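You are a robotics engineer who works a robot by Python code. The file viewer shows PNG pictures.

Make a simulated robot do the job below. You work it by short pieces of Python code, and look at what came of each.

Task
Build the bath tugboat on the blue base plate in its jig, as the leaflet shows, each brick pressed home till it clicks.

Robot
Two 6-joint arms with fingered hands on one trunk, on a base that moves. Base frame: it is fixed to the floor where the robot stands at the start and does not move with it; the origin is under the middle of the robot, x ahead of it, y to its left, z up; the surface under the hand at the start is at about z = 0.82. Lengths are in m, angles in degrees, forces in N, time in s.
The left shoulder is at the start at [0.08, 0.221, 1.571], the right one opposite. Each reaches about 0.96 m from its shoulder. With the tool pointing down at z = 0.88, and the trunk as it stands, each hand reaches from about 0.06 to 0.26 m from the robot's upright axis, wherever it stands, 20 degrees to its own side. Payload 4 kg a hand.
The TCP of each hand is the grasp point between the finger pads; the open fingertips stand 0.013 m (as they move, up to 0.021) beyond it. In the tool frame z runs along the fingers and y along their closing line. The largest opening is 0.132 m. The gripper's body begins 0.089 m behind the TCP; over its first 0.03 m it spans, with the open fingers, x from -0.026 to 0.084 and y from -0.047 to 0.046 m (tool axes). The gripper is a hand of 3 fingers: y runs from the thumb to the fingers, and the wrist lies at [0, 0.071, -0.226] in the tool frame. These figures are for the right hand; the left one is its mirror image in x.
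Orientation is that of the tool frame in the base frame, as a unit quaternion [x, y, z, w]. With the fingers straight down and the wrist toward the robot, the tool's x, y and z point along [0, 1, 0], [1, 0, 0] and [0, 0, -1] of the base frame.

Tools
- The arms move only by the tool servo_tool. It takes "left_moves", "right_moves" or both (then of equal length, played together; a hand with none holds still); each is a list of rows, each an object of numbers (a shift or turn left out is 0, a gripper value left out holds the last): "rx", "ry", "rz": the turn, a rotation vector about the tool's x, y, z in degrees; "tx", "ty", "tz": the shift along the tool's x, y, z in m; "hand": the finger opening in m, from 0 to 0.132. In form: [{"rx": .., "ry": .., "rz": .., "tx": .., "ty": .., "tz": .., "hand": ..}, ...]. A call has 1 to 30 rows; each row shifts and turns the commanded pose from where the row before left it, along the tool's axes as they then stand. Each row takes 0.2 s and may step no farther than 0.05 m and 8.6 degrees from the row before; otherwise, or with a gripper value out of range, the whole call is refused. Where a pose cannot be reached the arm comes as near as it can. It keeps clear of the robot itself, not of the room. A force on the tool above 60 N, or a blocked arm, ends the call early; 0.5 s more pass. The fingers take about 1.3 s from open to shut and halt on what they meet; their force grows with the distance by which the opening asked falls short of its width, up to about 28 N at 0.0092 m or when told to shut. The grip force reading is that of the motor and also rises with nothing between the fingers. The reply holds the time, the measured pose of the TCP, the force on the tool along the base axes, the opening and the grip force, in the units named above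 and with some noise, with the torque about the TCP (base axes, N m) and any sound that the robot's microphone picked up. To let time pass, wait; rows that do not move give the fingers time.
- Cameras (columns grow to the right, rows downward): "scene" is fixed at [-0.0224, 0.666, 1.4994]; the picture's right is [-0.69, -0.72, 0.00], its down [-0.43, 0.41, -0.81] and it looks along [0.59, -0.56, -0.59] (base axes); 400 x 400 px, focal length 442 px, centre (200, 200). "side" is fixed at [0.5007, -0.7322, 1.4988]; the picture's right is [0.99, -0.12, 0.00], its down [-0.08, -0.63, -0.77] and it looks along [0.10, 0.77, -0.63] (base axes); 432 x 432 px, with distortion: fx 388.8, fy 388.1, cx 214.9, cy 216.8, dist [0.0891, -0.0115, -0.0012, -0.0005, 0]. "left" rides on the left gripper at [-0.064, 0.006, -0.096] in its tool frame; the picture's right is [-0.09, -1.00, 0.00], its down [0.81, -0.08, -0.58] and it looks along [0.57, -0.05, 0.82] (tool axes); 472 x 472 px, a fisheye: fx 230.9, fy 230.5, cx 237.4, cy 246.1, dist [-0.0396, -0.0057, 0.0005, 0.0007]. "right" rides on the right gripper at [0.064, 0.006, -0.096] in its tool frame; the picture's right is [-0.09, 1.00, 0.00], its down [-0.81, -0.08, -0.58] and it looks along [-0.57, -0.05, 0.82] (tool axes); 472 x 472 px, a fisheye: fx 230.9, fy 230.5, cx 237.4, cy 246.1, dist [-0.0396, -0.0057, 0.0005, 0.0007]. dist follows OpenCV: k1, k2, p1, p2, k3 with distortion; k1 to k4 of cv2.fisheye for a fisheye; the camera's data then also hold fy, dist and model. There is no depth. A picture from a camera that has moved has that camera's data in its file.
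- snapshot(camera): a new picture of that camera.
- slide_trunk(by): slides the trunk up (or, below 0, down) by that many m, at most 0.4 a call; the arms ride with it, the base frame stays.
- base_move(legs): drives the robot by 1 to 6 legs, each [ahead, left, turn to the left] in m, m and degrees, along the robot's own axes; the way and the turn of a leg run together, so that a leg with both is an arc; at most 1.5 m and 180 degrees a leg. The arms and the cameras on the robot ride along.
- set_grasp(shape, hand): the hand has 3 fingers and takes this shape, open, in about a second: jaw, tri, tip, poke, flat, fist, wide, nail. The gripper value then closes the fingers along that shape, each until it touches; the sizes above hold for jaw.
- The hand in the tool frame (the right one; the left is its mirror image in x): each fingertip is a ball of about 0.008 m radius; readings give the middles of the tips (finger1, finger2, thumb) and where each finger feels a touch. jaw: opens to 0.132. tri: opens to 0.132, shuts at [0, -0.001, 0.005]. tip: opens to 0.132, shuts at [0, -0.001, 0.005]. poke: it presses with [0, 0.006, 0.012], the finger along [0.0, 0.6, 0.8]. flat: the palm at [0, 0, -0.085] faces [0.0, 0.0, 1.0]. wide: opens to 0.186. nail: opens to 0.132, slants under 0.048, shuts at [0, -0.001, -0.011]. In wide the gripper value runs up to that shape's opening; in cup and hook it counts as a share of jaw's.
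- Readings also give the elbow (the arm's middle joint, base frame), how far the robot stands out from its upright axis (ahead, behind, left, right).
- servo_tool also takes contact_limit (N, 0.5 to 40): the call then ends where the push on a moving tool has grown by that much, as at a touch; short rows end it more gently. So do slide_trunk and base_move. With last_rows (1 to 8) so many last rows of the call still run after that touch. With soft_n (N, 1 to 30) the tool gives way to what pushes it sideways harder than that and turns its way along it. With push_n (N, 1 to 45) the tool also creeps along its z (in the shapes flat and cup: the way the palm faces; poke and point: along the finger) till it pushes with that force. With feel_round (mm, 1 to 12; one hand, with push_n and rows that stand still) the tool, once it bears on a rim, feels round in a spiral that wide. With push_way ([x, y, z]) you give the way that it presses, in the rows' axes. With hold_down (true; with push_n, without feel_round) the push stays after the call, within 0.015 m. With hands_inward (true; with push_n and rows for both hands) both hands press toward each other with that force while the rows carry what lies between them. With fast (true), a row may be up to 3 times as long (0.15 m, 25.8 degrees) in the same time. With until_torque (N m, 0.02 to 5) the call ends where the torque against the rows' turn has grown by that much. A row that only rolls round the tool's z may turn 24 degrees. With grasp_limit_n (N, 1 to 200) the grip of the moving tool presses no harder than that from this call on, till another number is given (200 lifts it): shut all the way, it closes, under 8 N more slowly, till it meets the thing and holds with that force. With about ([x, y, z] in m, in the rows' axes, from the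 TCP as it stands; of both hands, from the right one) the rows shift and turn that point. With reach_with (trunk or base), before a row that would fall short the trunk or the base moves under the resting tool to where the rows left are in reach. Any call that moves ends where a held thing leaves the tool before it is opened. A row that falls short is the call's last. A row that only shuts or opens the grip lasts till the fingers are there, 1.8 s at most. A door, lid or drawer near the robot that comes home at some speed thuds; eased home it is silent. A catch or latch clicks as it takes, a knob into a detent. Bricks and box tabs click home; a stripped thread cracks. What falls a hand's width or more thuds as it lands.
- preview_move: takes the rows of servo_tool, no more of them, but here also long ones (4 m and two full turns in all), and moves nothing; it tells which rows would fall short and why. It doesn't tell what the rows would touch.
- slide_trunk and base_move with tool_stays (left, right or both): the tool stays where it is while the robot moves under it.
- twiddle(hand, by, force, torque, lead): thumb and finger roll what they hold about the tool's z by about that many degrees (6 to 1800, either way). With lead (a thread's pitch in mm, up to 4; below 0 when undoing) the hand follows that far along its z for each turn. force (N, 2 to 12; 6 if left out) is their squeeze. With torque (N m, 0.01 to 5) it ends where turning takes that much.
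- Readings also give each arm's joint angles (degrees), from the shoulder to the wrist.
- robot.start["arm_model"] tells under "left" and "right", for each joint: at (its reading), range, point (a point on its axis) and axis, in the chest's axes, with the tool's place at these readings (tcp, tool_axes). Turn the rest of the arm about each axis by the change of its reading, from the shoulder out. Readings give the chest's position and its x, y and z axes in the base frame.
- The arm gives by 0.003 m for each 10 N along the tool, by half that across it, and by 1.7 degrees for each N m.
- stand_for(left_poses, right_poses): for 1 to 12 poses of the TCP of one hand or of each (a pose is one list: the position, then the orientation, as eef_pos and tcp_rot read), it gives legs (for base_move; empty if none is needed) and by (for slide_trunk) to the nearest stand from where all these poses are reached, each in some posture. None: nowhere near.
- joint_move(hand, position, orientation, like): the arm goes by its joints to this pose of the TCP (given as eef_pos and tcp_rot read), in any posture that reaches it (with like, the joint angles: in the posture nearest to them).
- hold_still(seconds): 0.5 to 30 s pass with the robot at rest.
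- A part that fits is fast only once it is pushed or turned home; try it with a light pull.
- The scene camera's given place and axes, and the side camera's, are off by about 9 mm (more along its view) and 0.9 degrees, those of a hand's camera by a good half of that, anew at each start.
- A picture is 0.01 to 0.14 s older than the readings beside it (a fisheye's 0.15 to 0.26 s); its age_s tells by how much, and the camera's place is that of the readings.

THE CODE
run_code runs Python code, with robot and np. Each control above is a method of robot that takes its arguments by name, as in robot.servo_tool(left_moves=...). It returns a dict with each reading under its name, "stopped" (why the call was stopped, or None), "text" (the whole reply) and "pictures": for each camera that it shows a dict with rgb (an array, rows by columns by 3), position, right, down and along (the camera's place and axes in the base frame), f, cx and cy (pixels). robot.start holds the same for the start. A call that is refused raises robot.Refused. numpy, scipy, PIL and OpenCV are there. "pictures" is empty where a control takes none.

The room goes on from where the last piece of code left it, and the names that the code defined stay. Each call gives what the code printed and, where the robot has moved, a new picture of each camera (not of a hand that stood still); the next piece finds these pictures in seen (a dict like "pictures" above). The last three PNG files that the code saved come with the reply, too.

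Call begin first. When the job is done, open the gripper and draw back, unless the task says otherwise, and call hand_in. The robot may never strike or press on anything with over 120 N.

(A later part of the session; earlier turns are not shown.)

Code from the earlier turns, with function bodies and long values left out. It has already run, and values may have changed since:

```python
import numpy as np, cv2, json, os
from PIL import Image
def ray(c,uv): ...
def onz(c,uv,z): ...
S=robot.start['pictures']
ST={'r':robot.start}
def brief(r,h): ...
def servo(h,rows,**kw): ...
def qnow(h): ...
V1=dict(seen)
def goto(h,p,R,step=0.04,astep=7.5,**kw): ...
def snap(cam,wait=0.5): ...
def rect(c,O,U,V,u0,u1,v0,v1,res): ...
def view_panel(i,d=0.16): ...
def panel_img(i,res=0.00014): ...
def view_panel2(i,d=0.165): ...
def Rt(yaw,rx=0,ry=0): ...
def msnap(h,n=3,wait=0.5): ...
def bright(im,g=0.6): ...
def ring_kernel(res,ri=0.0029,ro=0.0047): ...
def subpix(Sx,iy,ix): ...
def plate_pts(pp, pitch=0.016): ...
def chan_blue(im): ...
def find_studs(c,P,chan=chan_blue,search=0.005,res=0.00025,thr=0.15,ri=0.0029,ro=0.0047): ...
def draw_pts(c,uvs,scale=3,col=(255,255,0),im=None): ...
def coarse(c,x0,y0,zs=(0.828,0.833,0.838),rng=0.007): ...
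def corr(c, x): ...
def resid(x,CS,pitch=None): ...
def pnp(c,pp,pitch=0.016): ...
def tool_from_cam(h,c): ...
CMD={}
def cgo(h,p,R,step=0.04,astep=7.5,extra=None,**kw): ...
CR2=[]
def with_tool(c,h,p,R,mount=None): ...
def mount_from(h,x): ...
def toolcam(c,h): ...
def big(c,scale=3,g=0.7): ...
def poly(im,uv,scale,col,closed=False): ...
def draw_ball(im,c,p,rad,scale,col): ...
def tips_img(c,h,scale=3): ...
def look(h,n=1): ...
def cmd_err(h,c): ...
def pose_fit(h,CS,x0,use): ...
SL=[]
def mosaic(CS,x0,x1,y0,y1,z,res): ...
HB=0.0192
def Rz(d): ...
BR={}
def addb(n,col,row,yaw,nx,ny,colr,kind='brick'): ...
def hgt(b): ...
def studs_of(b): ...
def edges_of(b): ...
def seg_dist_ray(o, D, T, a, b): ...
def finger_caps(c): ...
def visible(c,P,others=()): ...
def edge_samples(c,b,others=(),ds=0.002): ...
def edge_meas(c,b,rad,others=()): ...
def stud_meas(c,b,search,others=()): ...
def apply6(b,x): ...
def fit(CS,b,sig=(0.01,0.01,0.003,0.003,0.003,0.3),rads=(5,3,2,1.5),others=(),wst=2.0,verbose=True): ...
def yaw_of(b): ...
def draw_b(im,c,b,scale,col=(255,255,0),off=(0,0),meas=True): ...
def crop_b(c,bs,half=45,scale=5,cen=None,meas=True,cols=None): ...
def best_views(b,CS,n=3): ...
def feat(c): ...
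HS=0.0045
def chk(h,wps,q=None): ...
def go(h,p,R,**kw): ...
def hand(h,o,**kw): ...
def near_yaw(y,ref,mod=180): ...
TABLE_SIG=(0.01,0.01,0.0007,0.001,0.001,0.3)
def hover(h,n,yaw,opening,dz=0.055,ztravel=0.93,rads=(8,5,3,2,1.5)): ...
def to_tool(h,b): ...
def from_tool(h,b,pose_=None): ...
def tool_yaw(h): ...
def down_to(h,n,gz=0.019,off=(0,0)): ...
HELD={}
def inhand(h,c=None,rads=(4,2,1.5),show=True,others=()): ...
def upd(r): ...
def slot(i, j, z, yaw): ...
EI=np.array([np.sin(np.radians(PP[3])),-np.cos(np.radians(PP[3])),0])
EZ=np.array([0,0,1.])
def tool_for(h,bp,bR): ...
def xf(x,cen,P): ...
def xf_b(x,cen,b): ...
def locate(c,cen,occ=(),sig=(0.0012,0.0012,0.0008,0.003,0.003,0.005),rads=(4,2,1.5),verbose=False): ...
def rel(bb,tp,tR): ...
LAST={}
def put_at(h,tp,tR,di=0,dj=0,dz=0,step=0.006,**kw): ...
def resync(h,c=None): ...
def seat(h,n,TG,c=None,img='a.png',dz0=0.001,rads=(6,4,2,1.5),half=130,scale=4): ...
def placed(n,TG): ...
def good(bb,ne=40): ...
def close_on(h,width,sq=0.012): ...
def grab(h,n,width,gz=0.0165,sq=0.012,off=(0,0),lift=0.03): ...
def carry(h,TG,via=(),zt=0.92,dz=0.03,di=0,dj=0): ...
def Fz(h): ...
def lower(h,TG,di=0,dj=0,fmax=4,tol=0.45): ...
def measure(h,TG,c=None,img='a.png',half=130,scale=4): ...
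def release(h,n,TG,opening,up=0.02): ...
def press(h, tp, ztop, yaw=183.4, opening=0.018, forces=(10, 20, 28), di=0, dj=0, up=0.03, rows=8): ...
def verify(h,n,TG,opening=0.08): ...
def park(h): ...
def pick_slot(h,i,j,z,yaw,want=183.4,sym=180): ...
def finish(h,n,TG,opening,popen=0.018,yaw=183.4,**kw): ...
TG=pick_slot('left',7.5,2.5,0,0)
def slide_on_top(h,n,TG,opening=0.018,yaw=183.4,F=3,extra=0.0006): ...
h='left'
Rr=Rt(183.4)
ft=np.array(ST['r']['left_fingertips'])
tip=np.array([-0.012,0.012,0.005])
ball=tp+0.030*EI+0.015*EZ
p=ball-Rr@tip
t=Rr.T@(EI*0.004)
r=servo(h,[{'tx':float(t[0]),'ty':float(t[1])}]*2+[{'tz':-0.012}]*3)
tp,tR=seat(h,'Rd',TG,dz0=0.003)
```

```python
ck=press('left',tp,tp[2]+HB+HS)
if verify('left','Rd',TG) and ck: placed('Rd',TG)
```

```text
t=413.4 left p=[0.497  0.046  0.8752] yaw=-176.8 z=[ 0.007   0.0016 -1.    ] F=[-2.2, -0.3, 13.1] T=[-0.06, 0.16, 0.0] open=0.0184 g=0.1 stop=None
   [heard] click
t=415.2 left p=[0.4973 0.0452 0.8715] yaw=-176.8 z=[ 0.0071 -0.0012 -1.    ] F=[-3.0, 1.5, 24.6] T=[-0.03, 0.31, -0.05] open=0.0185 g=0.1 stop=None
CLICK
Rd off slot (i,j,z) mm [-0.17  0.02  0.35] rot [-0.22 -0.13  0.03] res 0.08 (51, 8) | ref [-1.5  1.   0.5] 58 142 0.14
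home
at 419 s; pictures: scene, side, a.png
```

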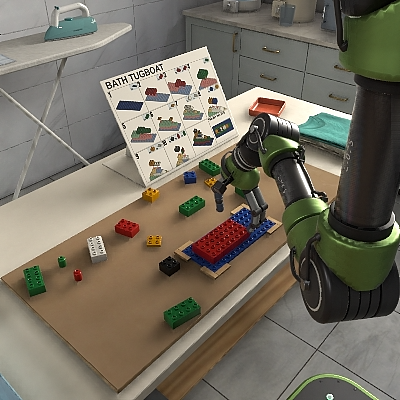

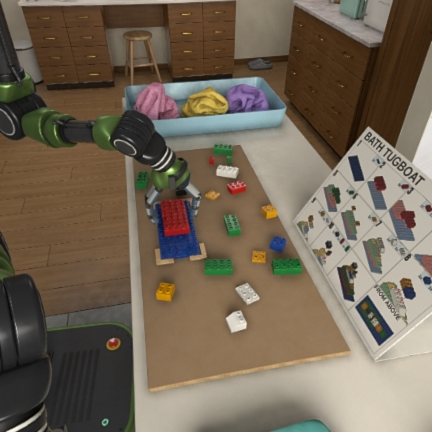

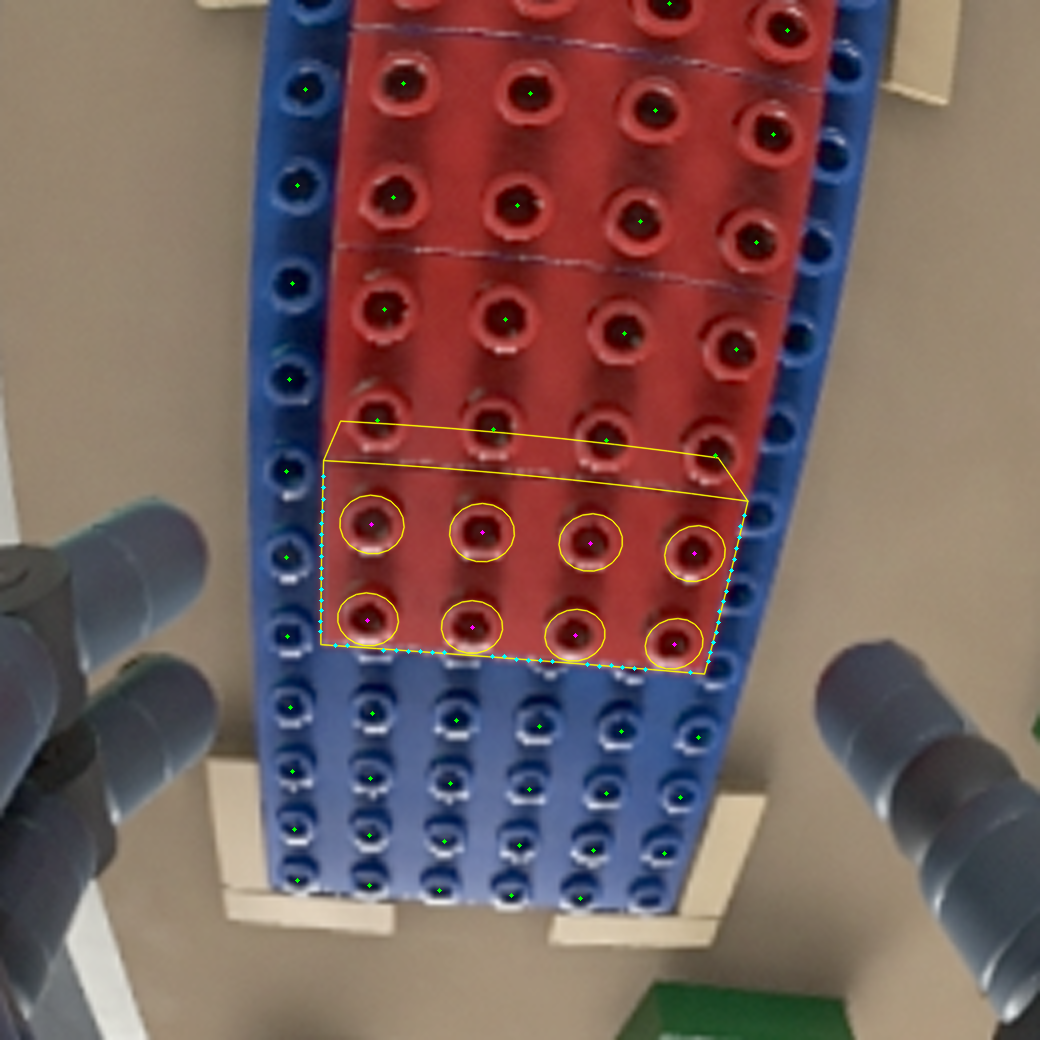

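```python
p,R=CMD['left'];go('left',[p[0],p[1],0.92],R)
go('left',[0.63,0.19,0.92],Rt(240))
go('left',[0.66,0.21,0.905],Rt(265))
c=hover('left','R3',288.5,0.052,ztravel=0.905)
assert good(BR['R3'])
grab('left','R3',0.032,sq=0.013)
```

```text
cmd err (array([ 0.4,  1.5, -0.7]), array([-0.1 ,  0.01,  0.  ]))
R3 [0.6855 0.2151 0.8313] yaw 18.7 up [-0. -0.] res 0.11 (102, 6)
t=427.9 left p=[0.6849 0.2161 0.8481] yaw=-70.9 z=[-0.0016 -0.0023 -1.    ] F=[-0.3, 0.6, -0.8] T=[0.03, 0.03, -0.02] open=0.0522 g=0.0 stop=None
R3 [0.6856 0.2152 0.8319] yaw 18.4 up [-0. -0.] res 0.15 (99, 6)
in tool mm [ 0.1002 -0.0343 15.929 ]
t=433.2 left p=[0.686 0.216 0.848] yaw=-71.1 z=[ 0.0007 -0.0039 -1.    ] F=[1.0, -0.2, 0.5] T=[0.01, 0.03, -0.03] open=0.0232 g=13.9 stop=None
[[-0.0117, 0.0189, 0.0052], [0.0121, 0.019, 0.0048], [0.0, -0.0186, 0.0029]] None
in hand R3 mm [ 0.   0.7 16.4] up [0.3 2.7] yaw 0.6 res 0.12 (76, 6) open 0.0237 g 14.4
[[-0.0121, 0.0174, 0.0052], [0.0121, 0.019, 0.0048], [0.0, -0.0186, 0.0029]] [[-0.0115, 0.016, 0.0052], [0.0121, 0.0154, 0.005], [0.0, -0.0152, 0.0025]]
at 435 s; pictures: scene, left, side, a.png
```

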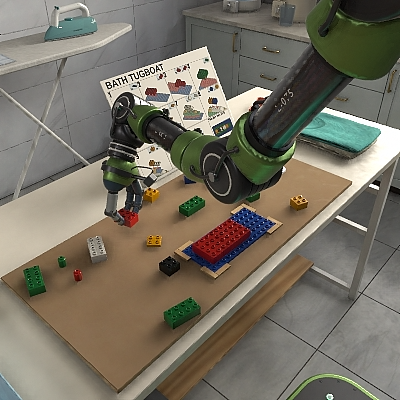

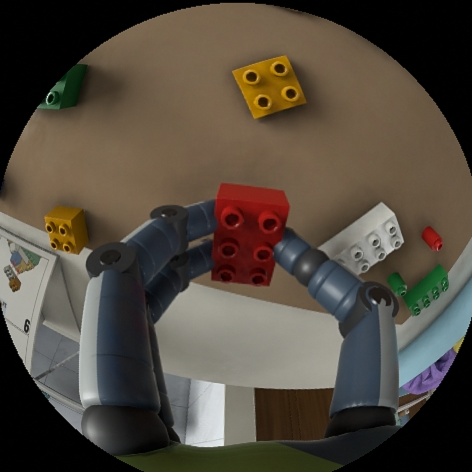

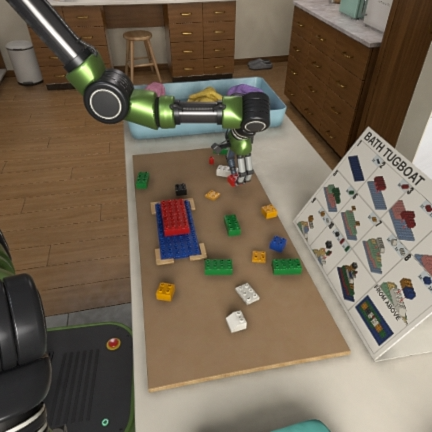

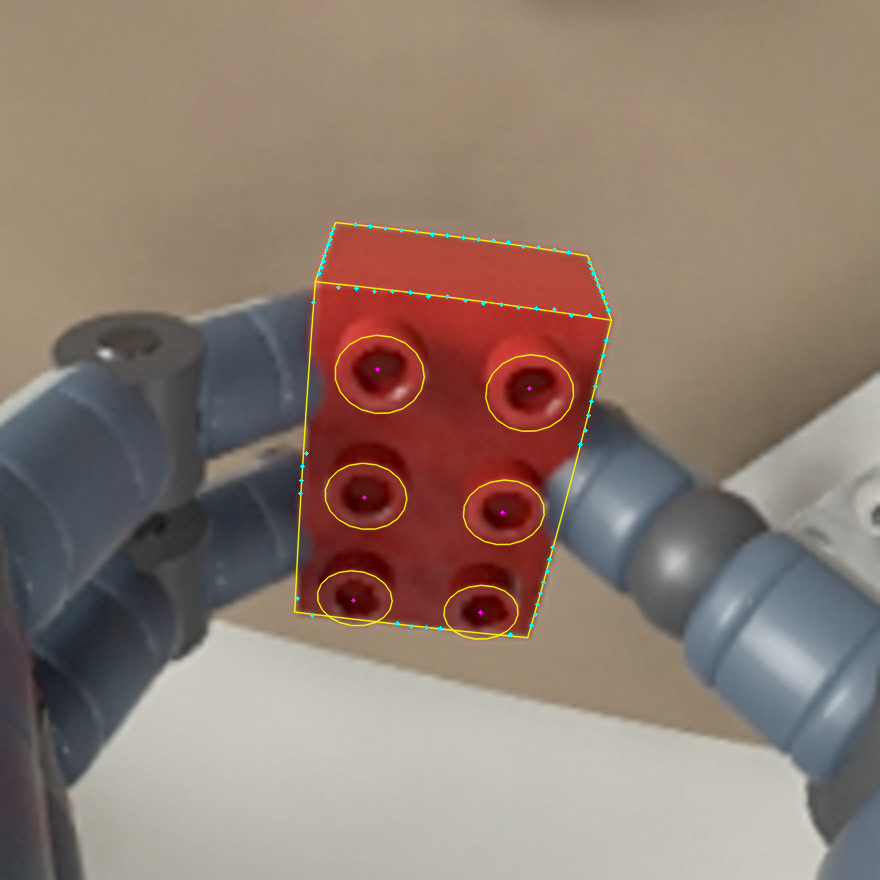

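```python
TG=pick_slot('left',10,2.5,0,90)
tp,tR=carry('left',TG,via=[([0.66,0.19,0.91],Rt(250))],zt=0.905,di=0.001)
assert good(LAST['bb'])
r=put_at('left',tp,tR,di=0.0012,dz=0.014);tp,tR=measure('left',TG)
assert Fz('left')<2
assert lower('left',TG,di=0.0002,fmax=3)
finish('left','R3',TG,0.050,popen=0.006)
```

```text
off slot [ 2.03  1.68 29.19] rot [-0.6 -0.7 -0.1] F [0.2 0.4 0.2] | hand [ 0.1  0.8 16.2] g 14.4 0.14 (73, 6) | ref [-1.8  0.9  1. ] 26 160 0.14
off slot [ 1.92  0.23 13.81] rot [-0.  -0.7  0.1] F [ 0.5  0.2 -0. ] | hand [ 0.2  0.7 16.2] g 14.2 0.21 (56, 6) | ref [-2.   1.4  1.2] 24 142 0.17
off slot [-0.05  0.22  6.65] rot [0.3 0.1 0.1] F [-0.  -1.2  0.2] | hand [-0.1  0.7 15.8] g 14.3 0.15 (49, 6) | ref [-2.2  1.5  1.2] 24 133 0.16
off slot [0.42 0.01 2.97] rot [ 1.  -0.8 -0.2] F [-0.3 -0.2  2.7] | hand [ 0.9  0.2 17. ] g 15.3 0.18 (41, 6) | ref [-1.7  0.7  0.2] 25 123 0.17
off slot [ 0.21 -0.01  3.14] rot [ 1.  -0.5 -0.1] F [-0.8  0.4  6. ] | hand [ 0.7  0.4 16.5] g 15.1 0.18 (42, 6) | ref [-1.9  0.7 -0.8] 25 135 0.18
t=449.2 left p=[0.5016 0.0047 0.8577] yaw=-176.0 z=[-0.0444  0.0168 -0.9989] F=[-0.3, 0.1, 0.2] T=[-0.02, 0.02, -0.01] open=0.0492 g=0.0 stop=None
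R3 off slot (i,j,z) mm [-0.05 -0.06  3.39] rot [ 0.87 -0.25  0.05] res 0.15 (68, 6) | ref [-2.   0.6  1.4] 31 147 0.16
t=456.6 left p=[0.5003 0.0047 0.8791] yaw=-176.4 z=[-0.0028 -0.0001 -1.    ] F=[-1.7, 1.4, 10.7] T=[0.03, 0.13, -0.05] open=0.0077 g=0.1 stop=None
   [heard] click
t=458.5 left p=[0.5005 0.0047 0.8768] yaw=-176.4 z=[ 0.0015 -0.0014 -1.    ] F=[-2.8, 1.3, 18.6] T=[0.07, 0.09, 0.0] open=0.0054 g=0.2 stop=None
CLICK
R3 off slot (i,j,z) mm [-0.54  0.05  0.89] rot [0.59 0.53 0.07] res 0.08 (55, 6) | ref [-1.4  0.7  1.1] 47 143 0.16
home
at 462 s; pictures: scene, left, side, a.png
```

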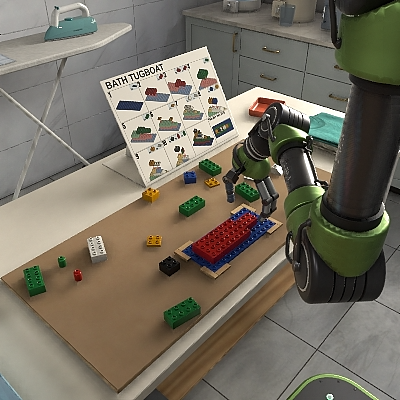

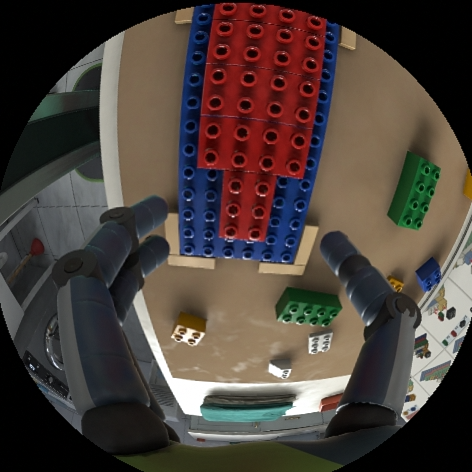

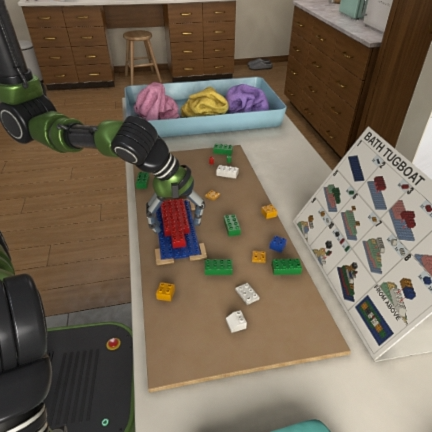

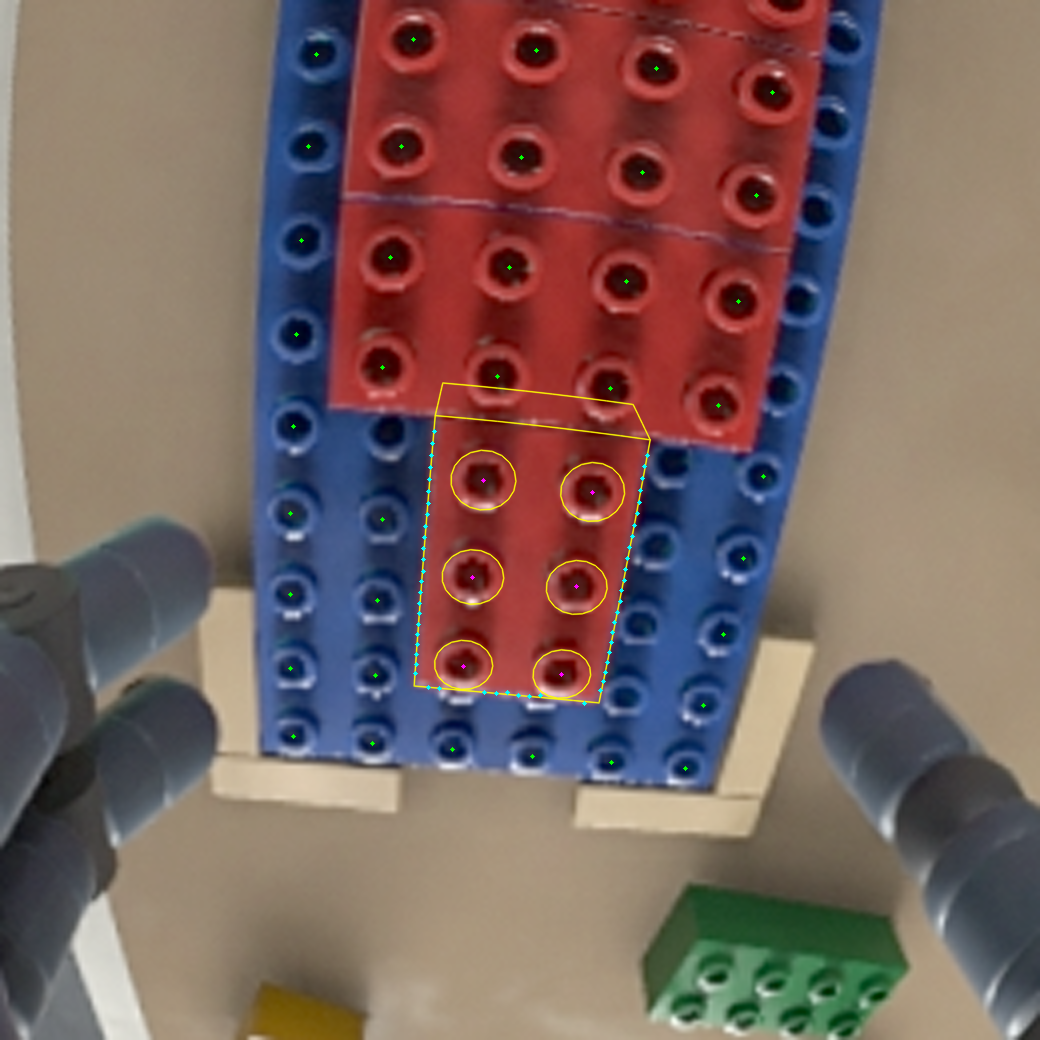

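```python
print(onz(S['side'],[[131,138],[200,133],[278,125]],0.805))
print(onz(V1['left'],[[457,236],[400,110]],0.90),onz(V1['left'],[[452,229],[388,112]],0.826))
Image.fromarray(bright(mosaic(SL,0.35,0.85,0.35,0.75,0.826,0.0005),0.75)).save('a.png')
Image.fromarray(bright(mosaic(SL,0.35,0.85,0.35,0.75,0.92,0.0005),0.75)).save('b.png')
```

```text
[[0.3524 0.6106 0.805 ]
 [0.6107 0.6215 0.805 ]
 [0.9215 0.6492 0.805 ]]
[[0.9382 0.6429 0.9   ]
 [0.604  0.591  0.9   ]] [[1.0125 0.6856 0.826 ]
 [0.6279 0.6109 0.826 ]]
at 462 s; pictures: a.png, b.png
```

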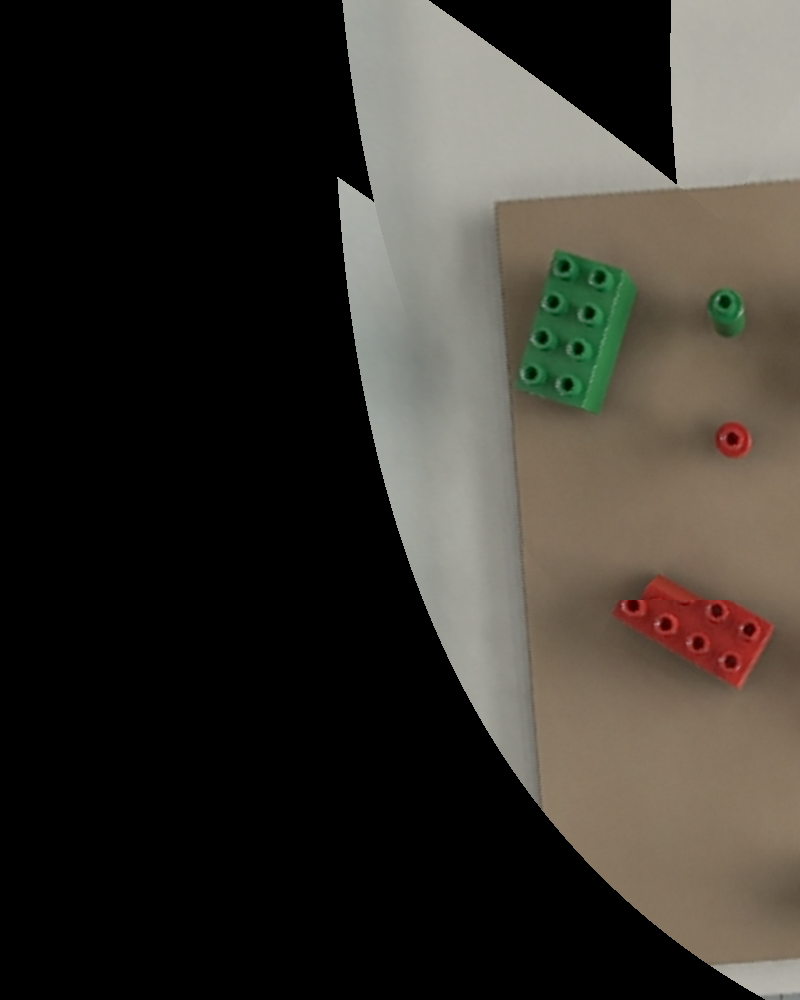

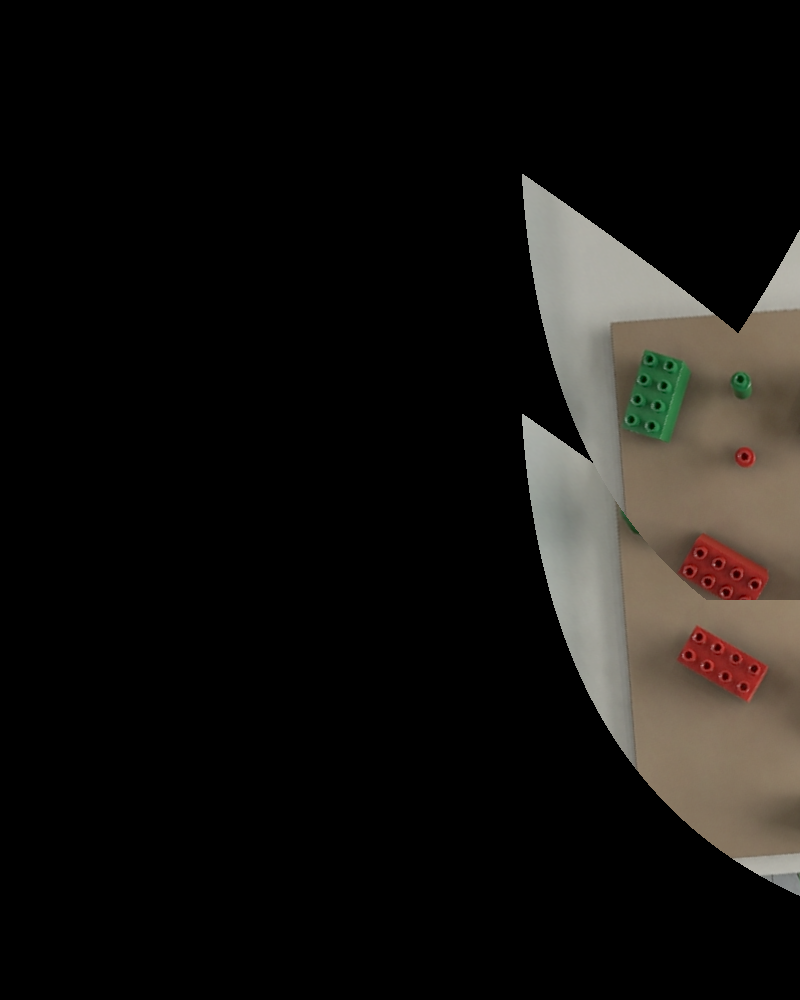

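```python
tc=toolcam(CR2[-1],'right')
for nm,uv,x in (('distal joint (open .032)',(303,206),0.021),('knuckle',(350,243),0.024),('thumb ball joint',(158,249),0.0),('thumb knuckle',(102,287),0.012),('nail distal',(323,212),0.021),('nail knuckle',(378,249),0.024),('nail thumb joint',(144,269),0),('nail thumb knuckle',(78,292),0.012)):
    d=ray(tc,uv)[0];print(nm,tc['position']+d*(x-tc['position'][0])/d[0])
p,R=CMD['left'];go('left',[p[0],p[1],0.93],R)
go('left',[0.58,0.25,0.93],Rt(220))
c=hover('left','Ga',252.8,0.046)
BR['Lg']=fit([c],BR['Lg'],TABLE_SIG);BR['Lr']=fit([c],BR['Lr'],TABLE_SIG)
print(to_tool('left',BR['Lg'])['p'],to_tool('left',BR['Lr'])['p'])
```

```text
distal joint (open .032) [ 0.021   0.0388 -0.0129]
knuckle [ 0.024   0.0466 -0.0473]
thumb ball joint [ 0.     -0.0361 -0.0075]
thumb knuckle [ 0.012  -0.0475 -0.0482]
nail distal [ 0.021   0.0462 -0.0195]
nail knuckle [ 0.024   0.0558 -0.0519]
nail thumb joint [ 0.     -0.0394 -0.0237]
nail thumb knuckle [ 0.012  -0.0604 -0.0515]
cmd err (array([-0.7,  0.3, -1. ]), array([-0.27, -0.18, -0.14]))
Ga [0.6781 0.4525 0.8314] yaw -16.9 up [-0. -0.] res 0.14 (118, 8)
Lg [0.6876 0.3855 0.8316] yaw 40.9 up [0. 0.] res 9.00 (0, 0)
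Lr [0.6292 0.3799 0.8315] yaw -35.6 up [0. 0.] res 0.12 (38, 1)
[0.0302 0.0634 0.055 ] [-0.0239  0.086   0.0551]
at 468 s; pictures: scene, left, side, a.png
```

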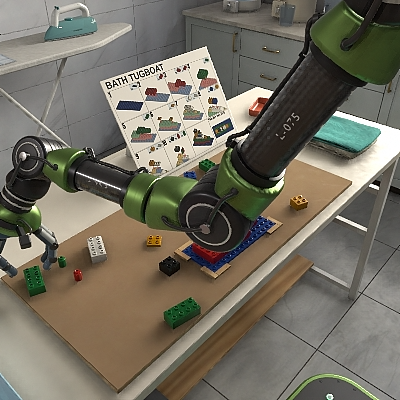

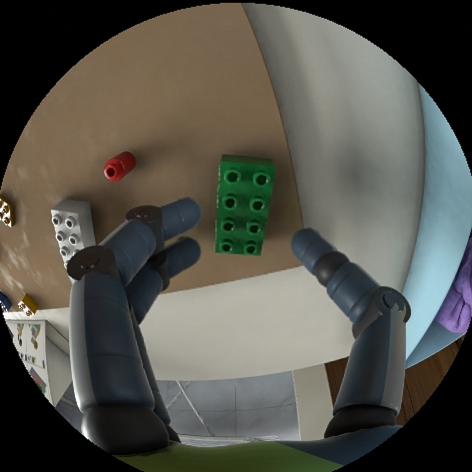

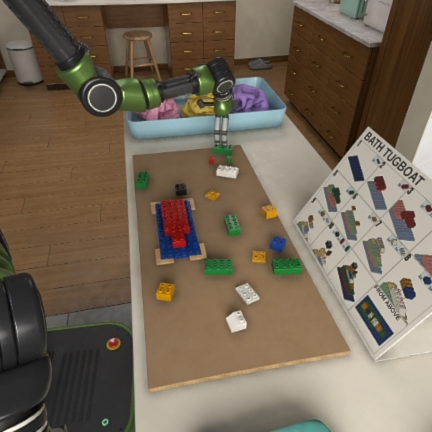

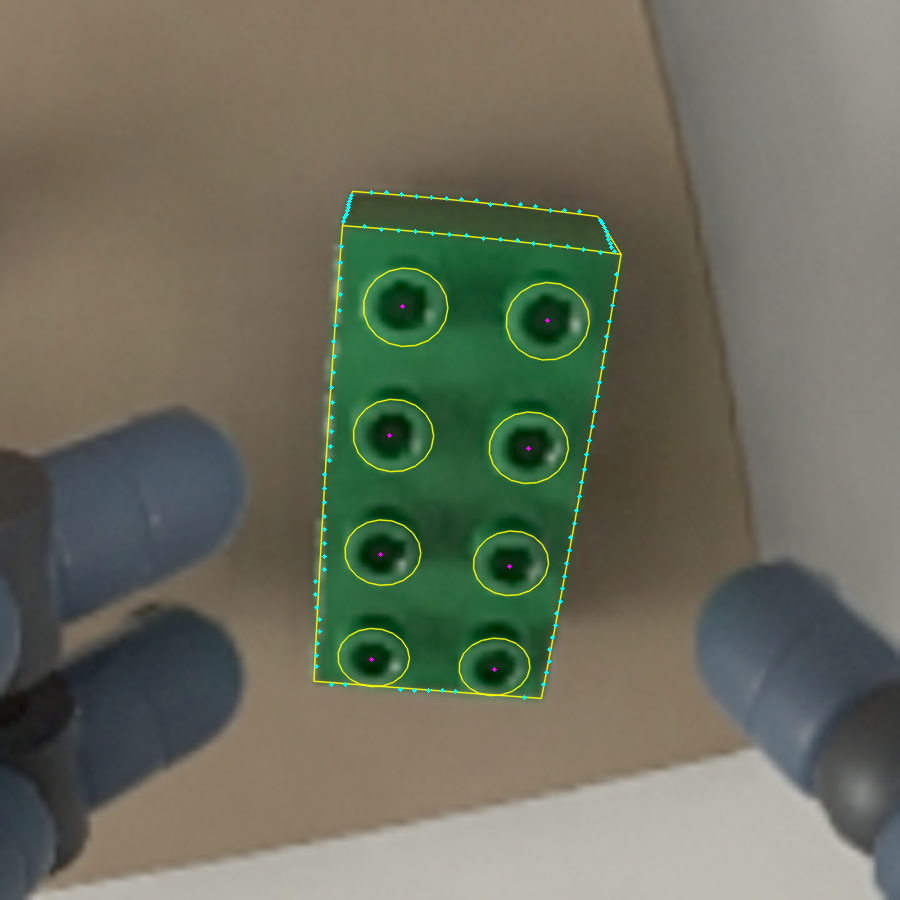

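```python
assert good(BR['Ga'])
grab('left','Ga',0.032,sq=0.012,gz=0.0175)
assert HELD['left']['res']<0.3
TG=pick_slot('left',2.5,1.5,HB,90)
tp,tR=carry('left',TG,via=[([0.56,0.25,0.93],Rt(210))],zt=0.93,dz=0.02)
assert good(LAST['bb'])
assert lower('left',TG,fmax=3)
```

```text
t=469.7 left p=[0.6784 0.4547 0.8485] yaw=-106.9 z=[ 0.0034 -0.0045 -1.    ] F=[-0.2, 0.8, -0.2] T=[0.01, 0.01, -0.02] open=0.0459 g=0.1 stop=None
Ga [0.678  0.4513 0.8318] yaw -17.1 up [-0. -0.] res 0.16 (115, 8)
in tool mm [ 0.2012  1.1538 17.124 ]
t=473.1 left p=[0.6782 0.4547 0.8483] yaw=-106.9 z=[ 0.0034 -0.0045 -1.    ] F=[0.1, -0.3, -0.9] T=[-0.02, 0.01, -0.03] open=0.0289 g=26.5 stop=None
[[-0.0124, 0.0217, 0.0047], [0.0118, 0.0216, 0.0051], [0.0, -0.0209, 0.0028]] [[-0.0122, 0.017, 0.0038], [0.0105, 0.016, 0.0051], [-0.0001, -0.0153, 0.0032]]
in hand Ga mm [ 0.4  1.1 16. ] up [-0.1  1.9] yaw -0.4 res 0.15 (101, 8) open 0.0289 g 26.7
[[-0.0124, 0.0217, 0.0047], [0.0118, 0.0216, 0.0051], [0.0, -0.0209, 0.0028]] [[-0.0123, 0.0174, 0.0034], [0.0109, 0.016, 0.0054], [0.0003, -0.0149, 0.0035]]
off slot [ 0.59  0.8  18.63] rot [ 0.1 -0.1  0.2] F [-0.3  0.2 -0. ] | hand [ 0.1  1.1 15.3] g 26.7 0.15 (101, 8) | ref [-0.8  0.8  2.1] 10 195 0.13
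off slot [0.15 0.5  6.08] rot [-0.5  0.6  0.2] F [ 0.2  0.3 -0.2] | hand [-0.1  0.8 15.3] g 25.6 0.16 (98, 8) | ref [-1.   1.1  2.2] 10 194 0.13
off slot [-0.75 -0.13  6.57] rot [-0.5  0.4 -0.3] F [-0.2 -0.2 -0.4] | hand [-0.2  0.8 15.3] g 26.4 0.14 (98, 8) | ref [-0.8  0.5  1.8] 10 181 0.13
off slot [-0.32 -0.02  5.72] rot [ 0.1  0.1 -0. ] F [ 0.4 -0.2 -0.1] | hand [-0.2  0.8 15.3] g 25.3 0.14 (98, 8) | ref [-0.7  0.2  2.3] 10 186 0.12
off slot [0.45 0.13 3.68] rot [ 0.1 -0.   0.1] F [ 0.2  0.3 -0.3] | hand [-0.2  0.7 15.2] g 25.9 0.14 (97, 8) | ref [-0.9  0.6  1.9] 10 187 0.12
off slot [0.22 0.05 3.61] rot [-0.3 -0.1  0. ] F [-0.4  0.3  2.4] | hand [-0.2  0.8 14.9] g 26.3 0.16 (98, 8) | ref [-0.9  0.4  1. ] 10 178 0.12
off slot [0.27 0.05 3.48] rot [-0.3 -0.   0.1] F [-0.5  0.4  3.1] | hand [-0.2  0.8 15. ] g 25.8 0.15 (99, 8) | ref [-0.9  0.5 -0.1] 10 184 0.13
at 488 s; pictures: scene, left, side, a.png
```

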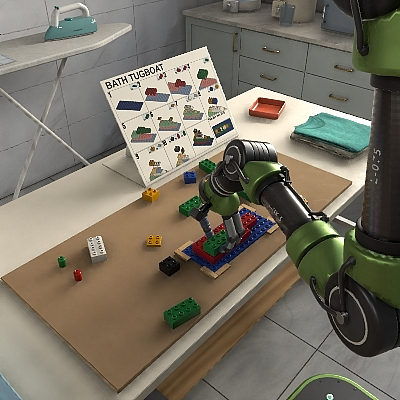

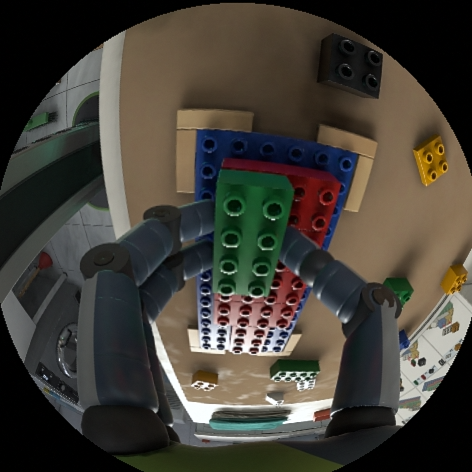

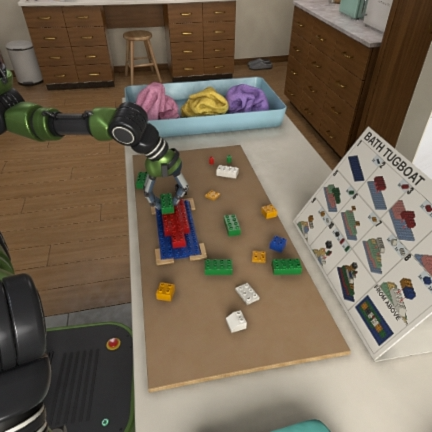

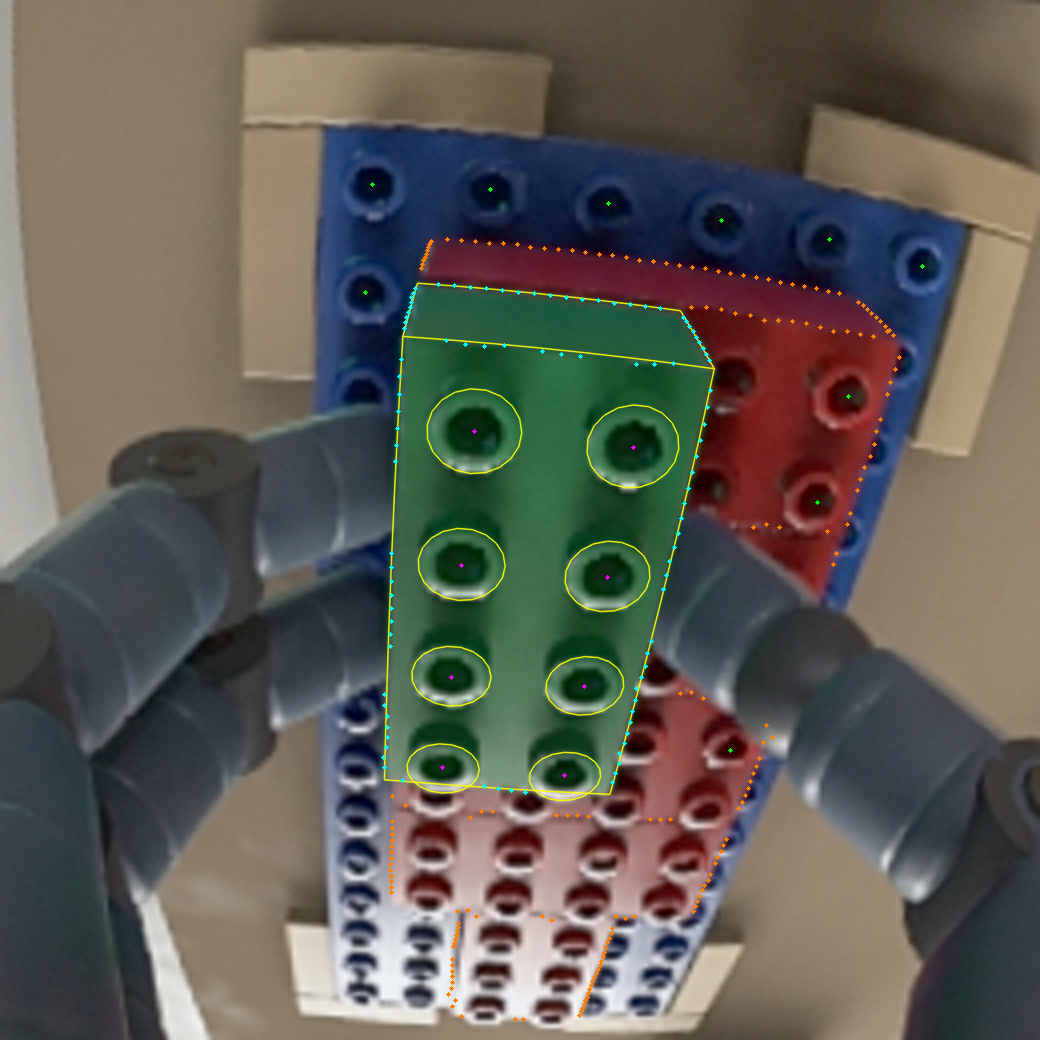

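```python
finish('left','Ga',TG,0.050,popen=0.004)
```

```text
t=489.7 left p=[0.4784 0.1241 0.875 ] yaw=-176.9 z=[-0.0124 -0.0131 -0.9998] F=[-2.0, 0.1, 1.5] T=[0.0, -0.04, -0.01] open=0.0498 g=0.0 stop=None
Ga off slot (i,j,z) mm [0.36 0.08 3.24] rot [-0.66 -0.07  0.1 ] res 0.16 (115, 8) | ref [-0.1  0.8  1.8] 24 207 0.15
t=497.8 left p=[0.4782 0.1242 0.8979] yaw=-176.4 z=[ 0.0073 -0.0068 -1.    ] F=[-1.4, 0.7, 10.1] T=[0.01, 0.02, -0.02] open=0.0044 g=0.0 stop=None
t=499.6 left p=[0.4792 0.1234 0.8979] yaw=-176.5 z=[ 0.0099 -0.0011 -0.9999] F=[-2.1, 3.1, 18.3] T=[0.08, 0.05, 0.03] open=0.0051 g=0.2 stop=None
   [heard] click
t=501.4 left p=[0.4778 0.1237 0.8947] yaw=-176.5 z=[ 0.0114 -0.0025 -0.9999] F=[-5.0, 3.2, 26.6] T=[0.09, 0.07, 0.0] open=0.0049 g=0.1 stop=None
CLICK
Ga off slot (i,j,z) mm [ 0.34 -0.15 -0.27] rot [-0.75 -0.38 -0.01] res 0.17 (102, 8) | ref [-0.1  1.7  1. ] 33 245 0.15
home
at 505 s; pictures: scene, left, side, a.png
```

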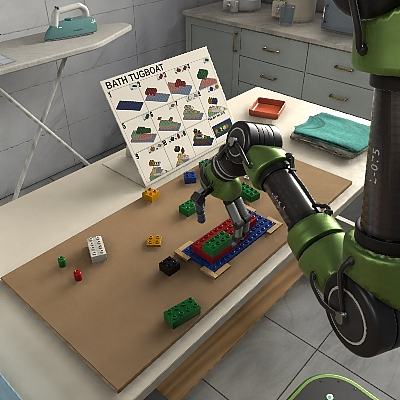

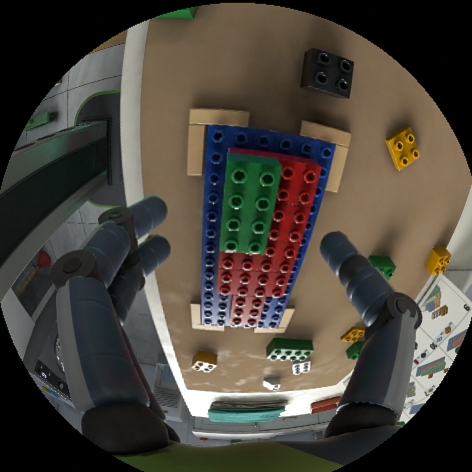

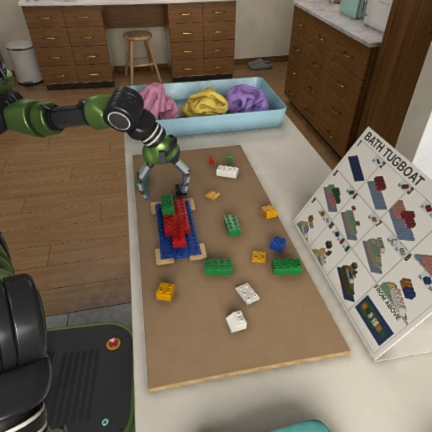

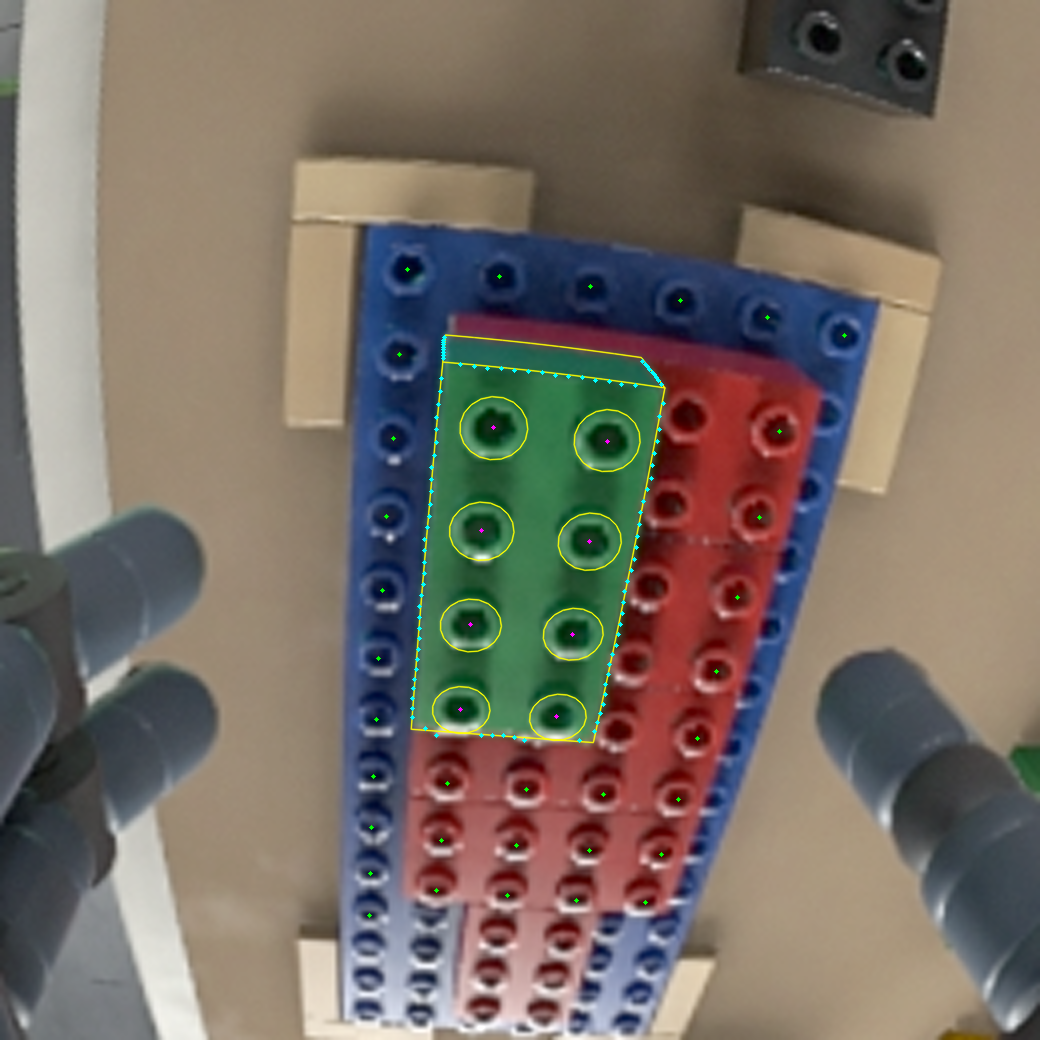

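```python
def trunk(by):
    r=upd(robot.slide_trunk(by=by));assert not r['stopped'],r['stopped']
    resync('left');resync('right');print(r['chest position'])
trunk(0.09)
go('left',[0.45,0.25,0.97],Rt(230))
c=hover('left','Gb',262.8,0.082)
assert good(BR['Gb'])
# neighbour will be on the camera side (tool -x): keep the fingers 1 mm away from it
grab('left','Gb',0.064,sq=0.010,gz=0.019,off=(0.001,0))
```

```text
[0.0924, -0.0014, 1.5512]
cmd err (array([0.5, 0.9, 0.9]), array([ 0.09, -0.05,  0.05]))
Gb [0.409  0.2907 0.8297] yaw 82.9 up [-0. -0.] res 0.11 (131, 8)
t=514.7 left p=[0.4082 0.2911 0.8504] yaw=-97.2 z=[ 0.0001  0.002  -1.    ] F=[1.2, 0.7, 0.0] T=[0.0, 0.0, -0.03] open=0.0822 g=0.0 stop=None
Gb [0.4095 0.2908 0.8301] yaw 83.0 up [-0. -0.] res 0.13 (117, 8)
in tool mm [-0.5034 -0.2163 18.618 ]
t=519.0 left p=[0.4083 0.2915 0.8501] yaw=-97.2 z=[ 0.0001  0.002  -1.    ] F=[-0.5, 0.2, -0.3] T=[-0.02, 0.02, 0.0] open=0.0584 g=12.8 stop=None
[[-0.0122, 0.0372, 0.0056], [0.0115, 0.0365, 0.0052], [0.0001, -0.0377, 0.0043]] [[-0.0122, 0.0321, 0.0042], [0.0121, 0.0315, 0.0048], [0.0001, -0.032, 0.0034]]
in hand Gb mm [-0.5  0.6 18.2] up [-0.   1.3] yaw -90.5 res 0.15 (99, 8) open 0.0584 g 13.6
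[[-0.0122, 0.0372, 0.0056], [0.0115, 0.0365, 0.0052], [0.0001, -0.0377, 0.0043]] [[-0.0124, 0.032, 0.0049], [0.0119, 0.0318, 0.0052], [0.0002, -0.032, 0.0044]]
at 521 s; pictures: scene, right, left, side, a.png
```

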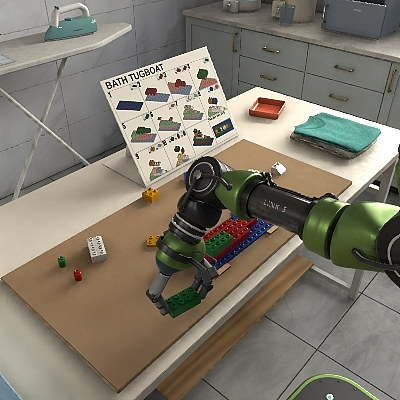

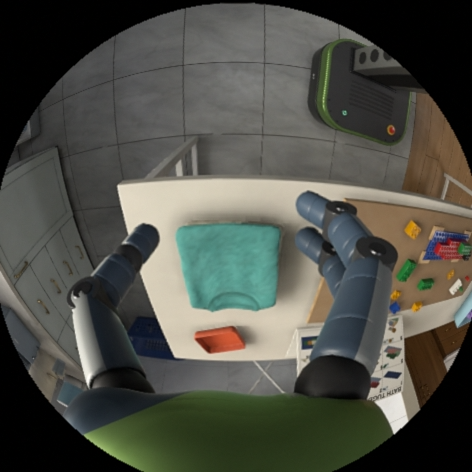

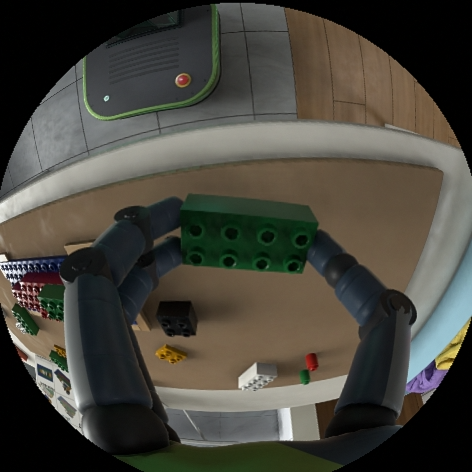

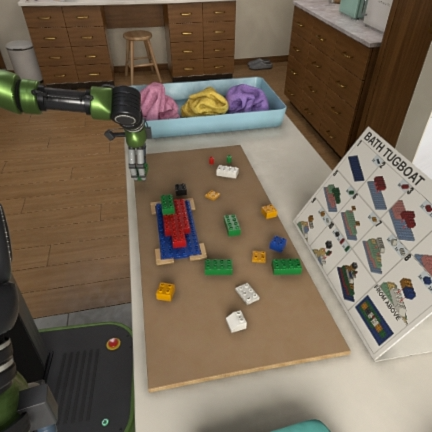

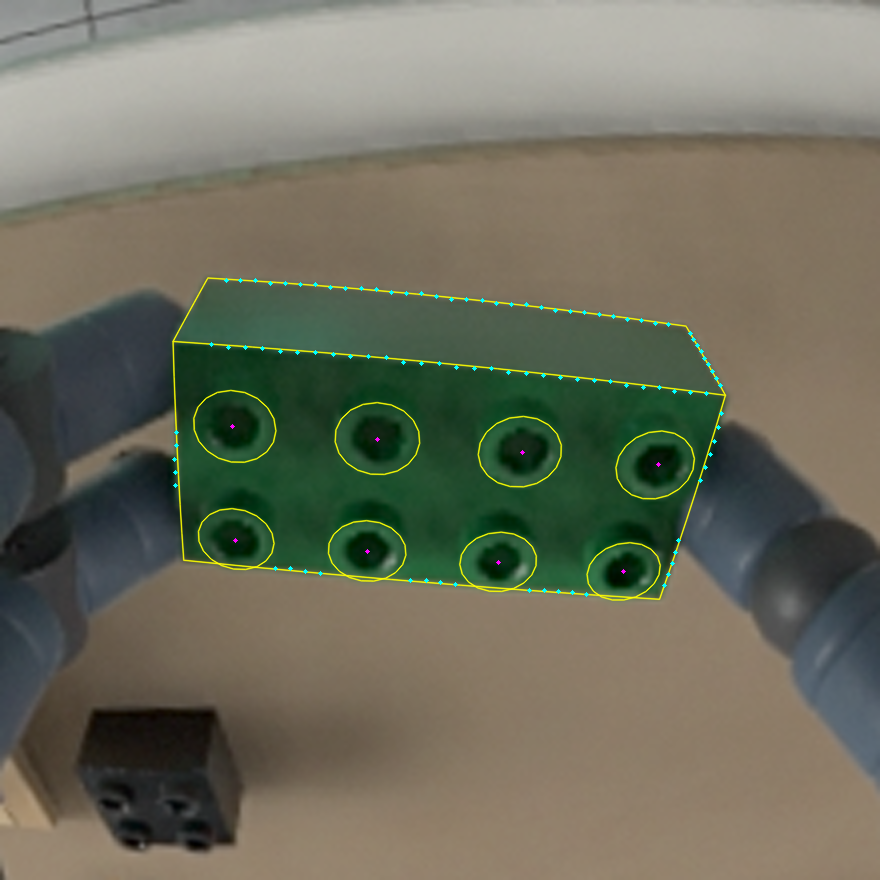

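```python
TG=pick_slot('left',2.5,3.5,HB,90,want=273.4)
tp,tR=carry('left',TG,zt=0.925,dz=0.03,dj=0.001)
assert good(LAST['bb'])
r=put_at('left',tp,tR,dj=0.0012,dz=0.014);tp,tR=measure('left',TG)
assert Fz('left')<2
assert lower('left',TG,dj=0.0002,fmax=2)
```

```text
off slot [-0.1  -1.4  29.83] rot [ 0.1  0.2 -0.3] F [ 0.6  0.2 -0.4] | hand [-0.5  0.7 18.1] g 13.9 0.18 (80, 8) | ref [ 2.4 -0.   0.2] 35 310 0.15
off slot [ 0.21 -0.38 17.07] rot [-5.7  0.1  0. ] F [-0.1 -1.   5.6] | hand [-1.9  0.9 17.1] g 13.8 0.11 (58, 8) | ref [ 2.6  0.1 -1.8] 34 245 0.17
Traceback (most recent call last):
  File "code75", line 6, in <module>
    assert Fz('left')<2
           ^^^^^^^^^^^^
AssertionError
at 527 s; pictures: scene, left, side, a.png
```

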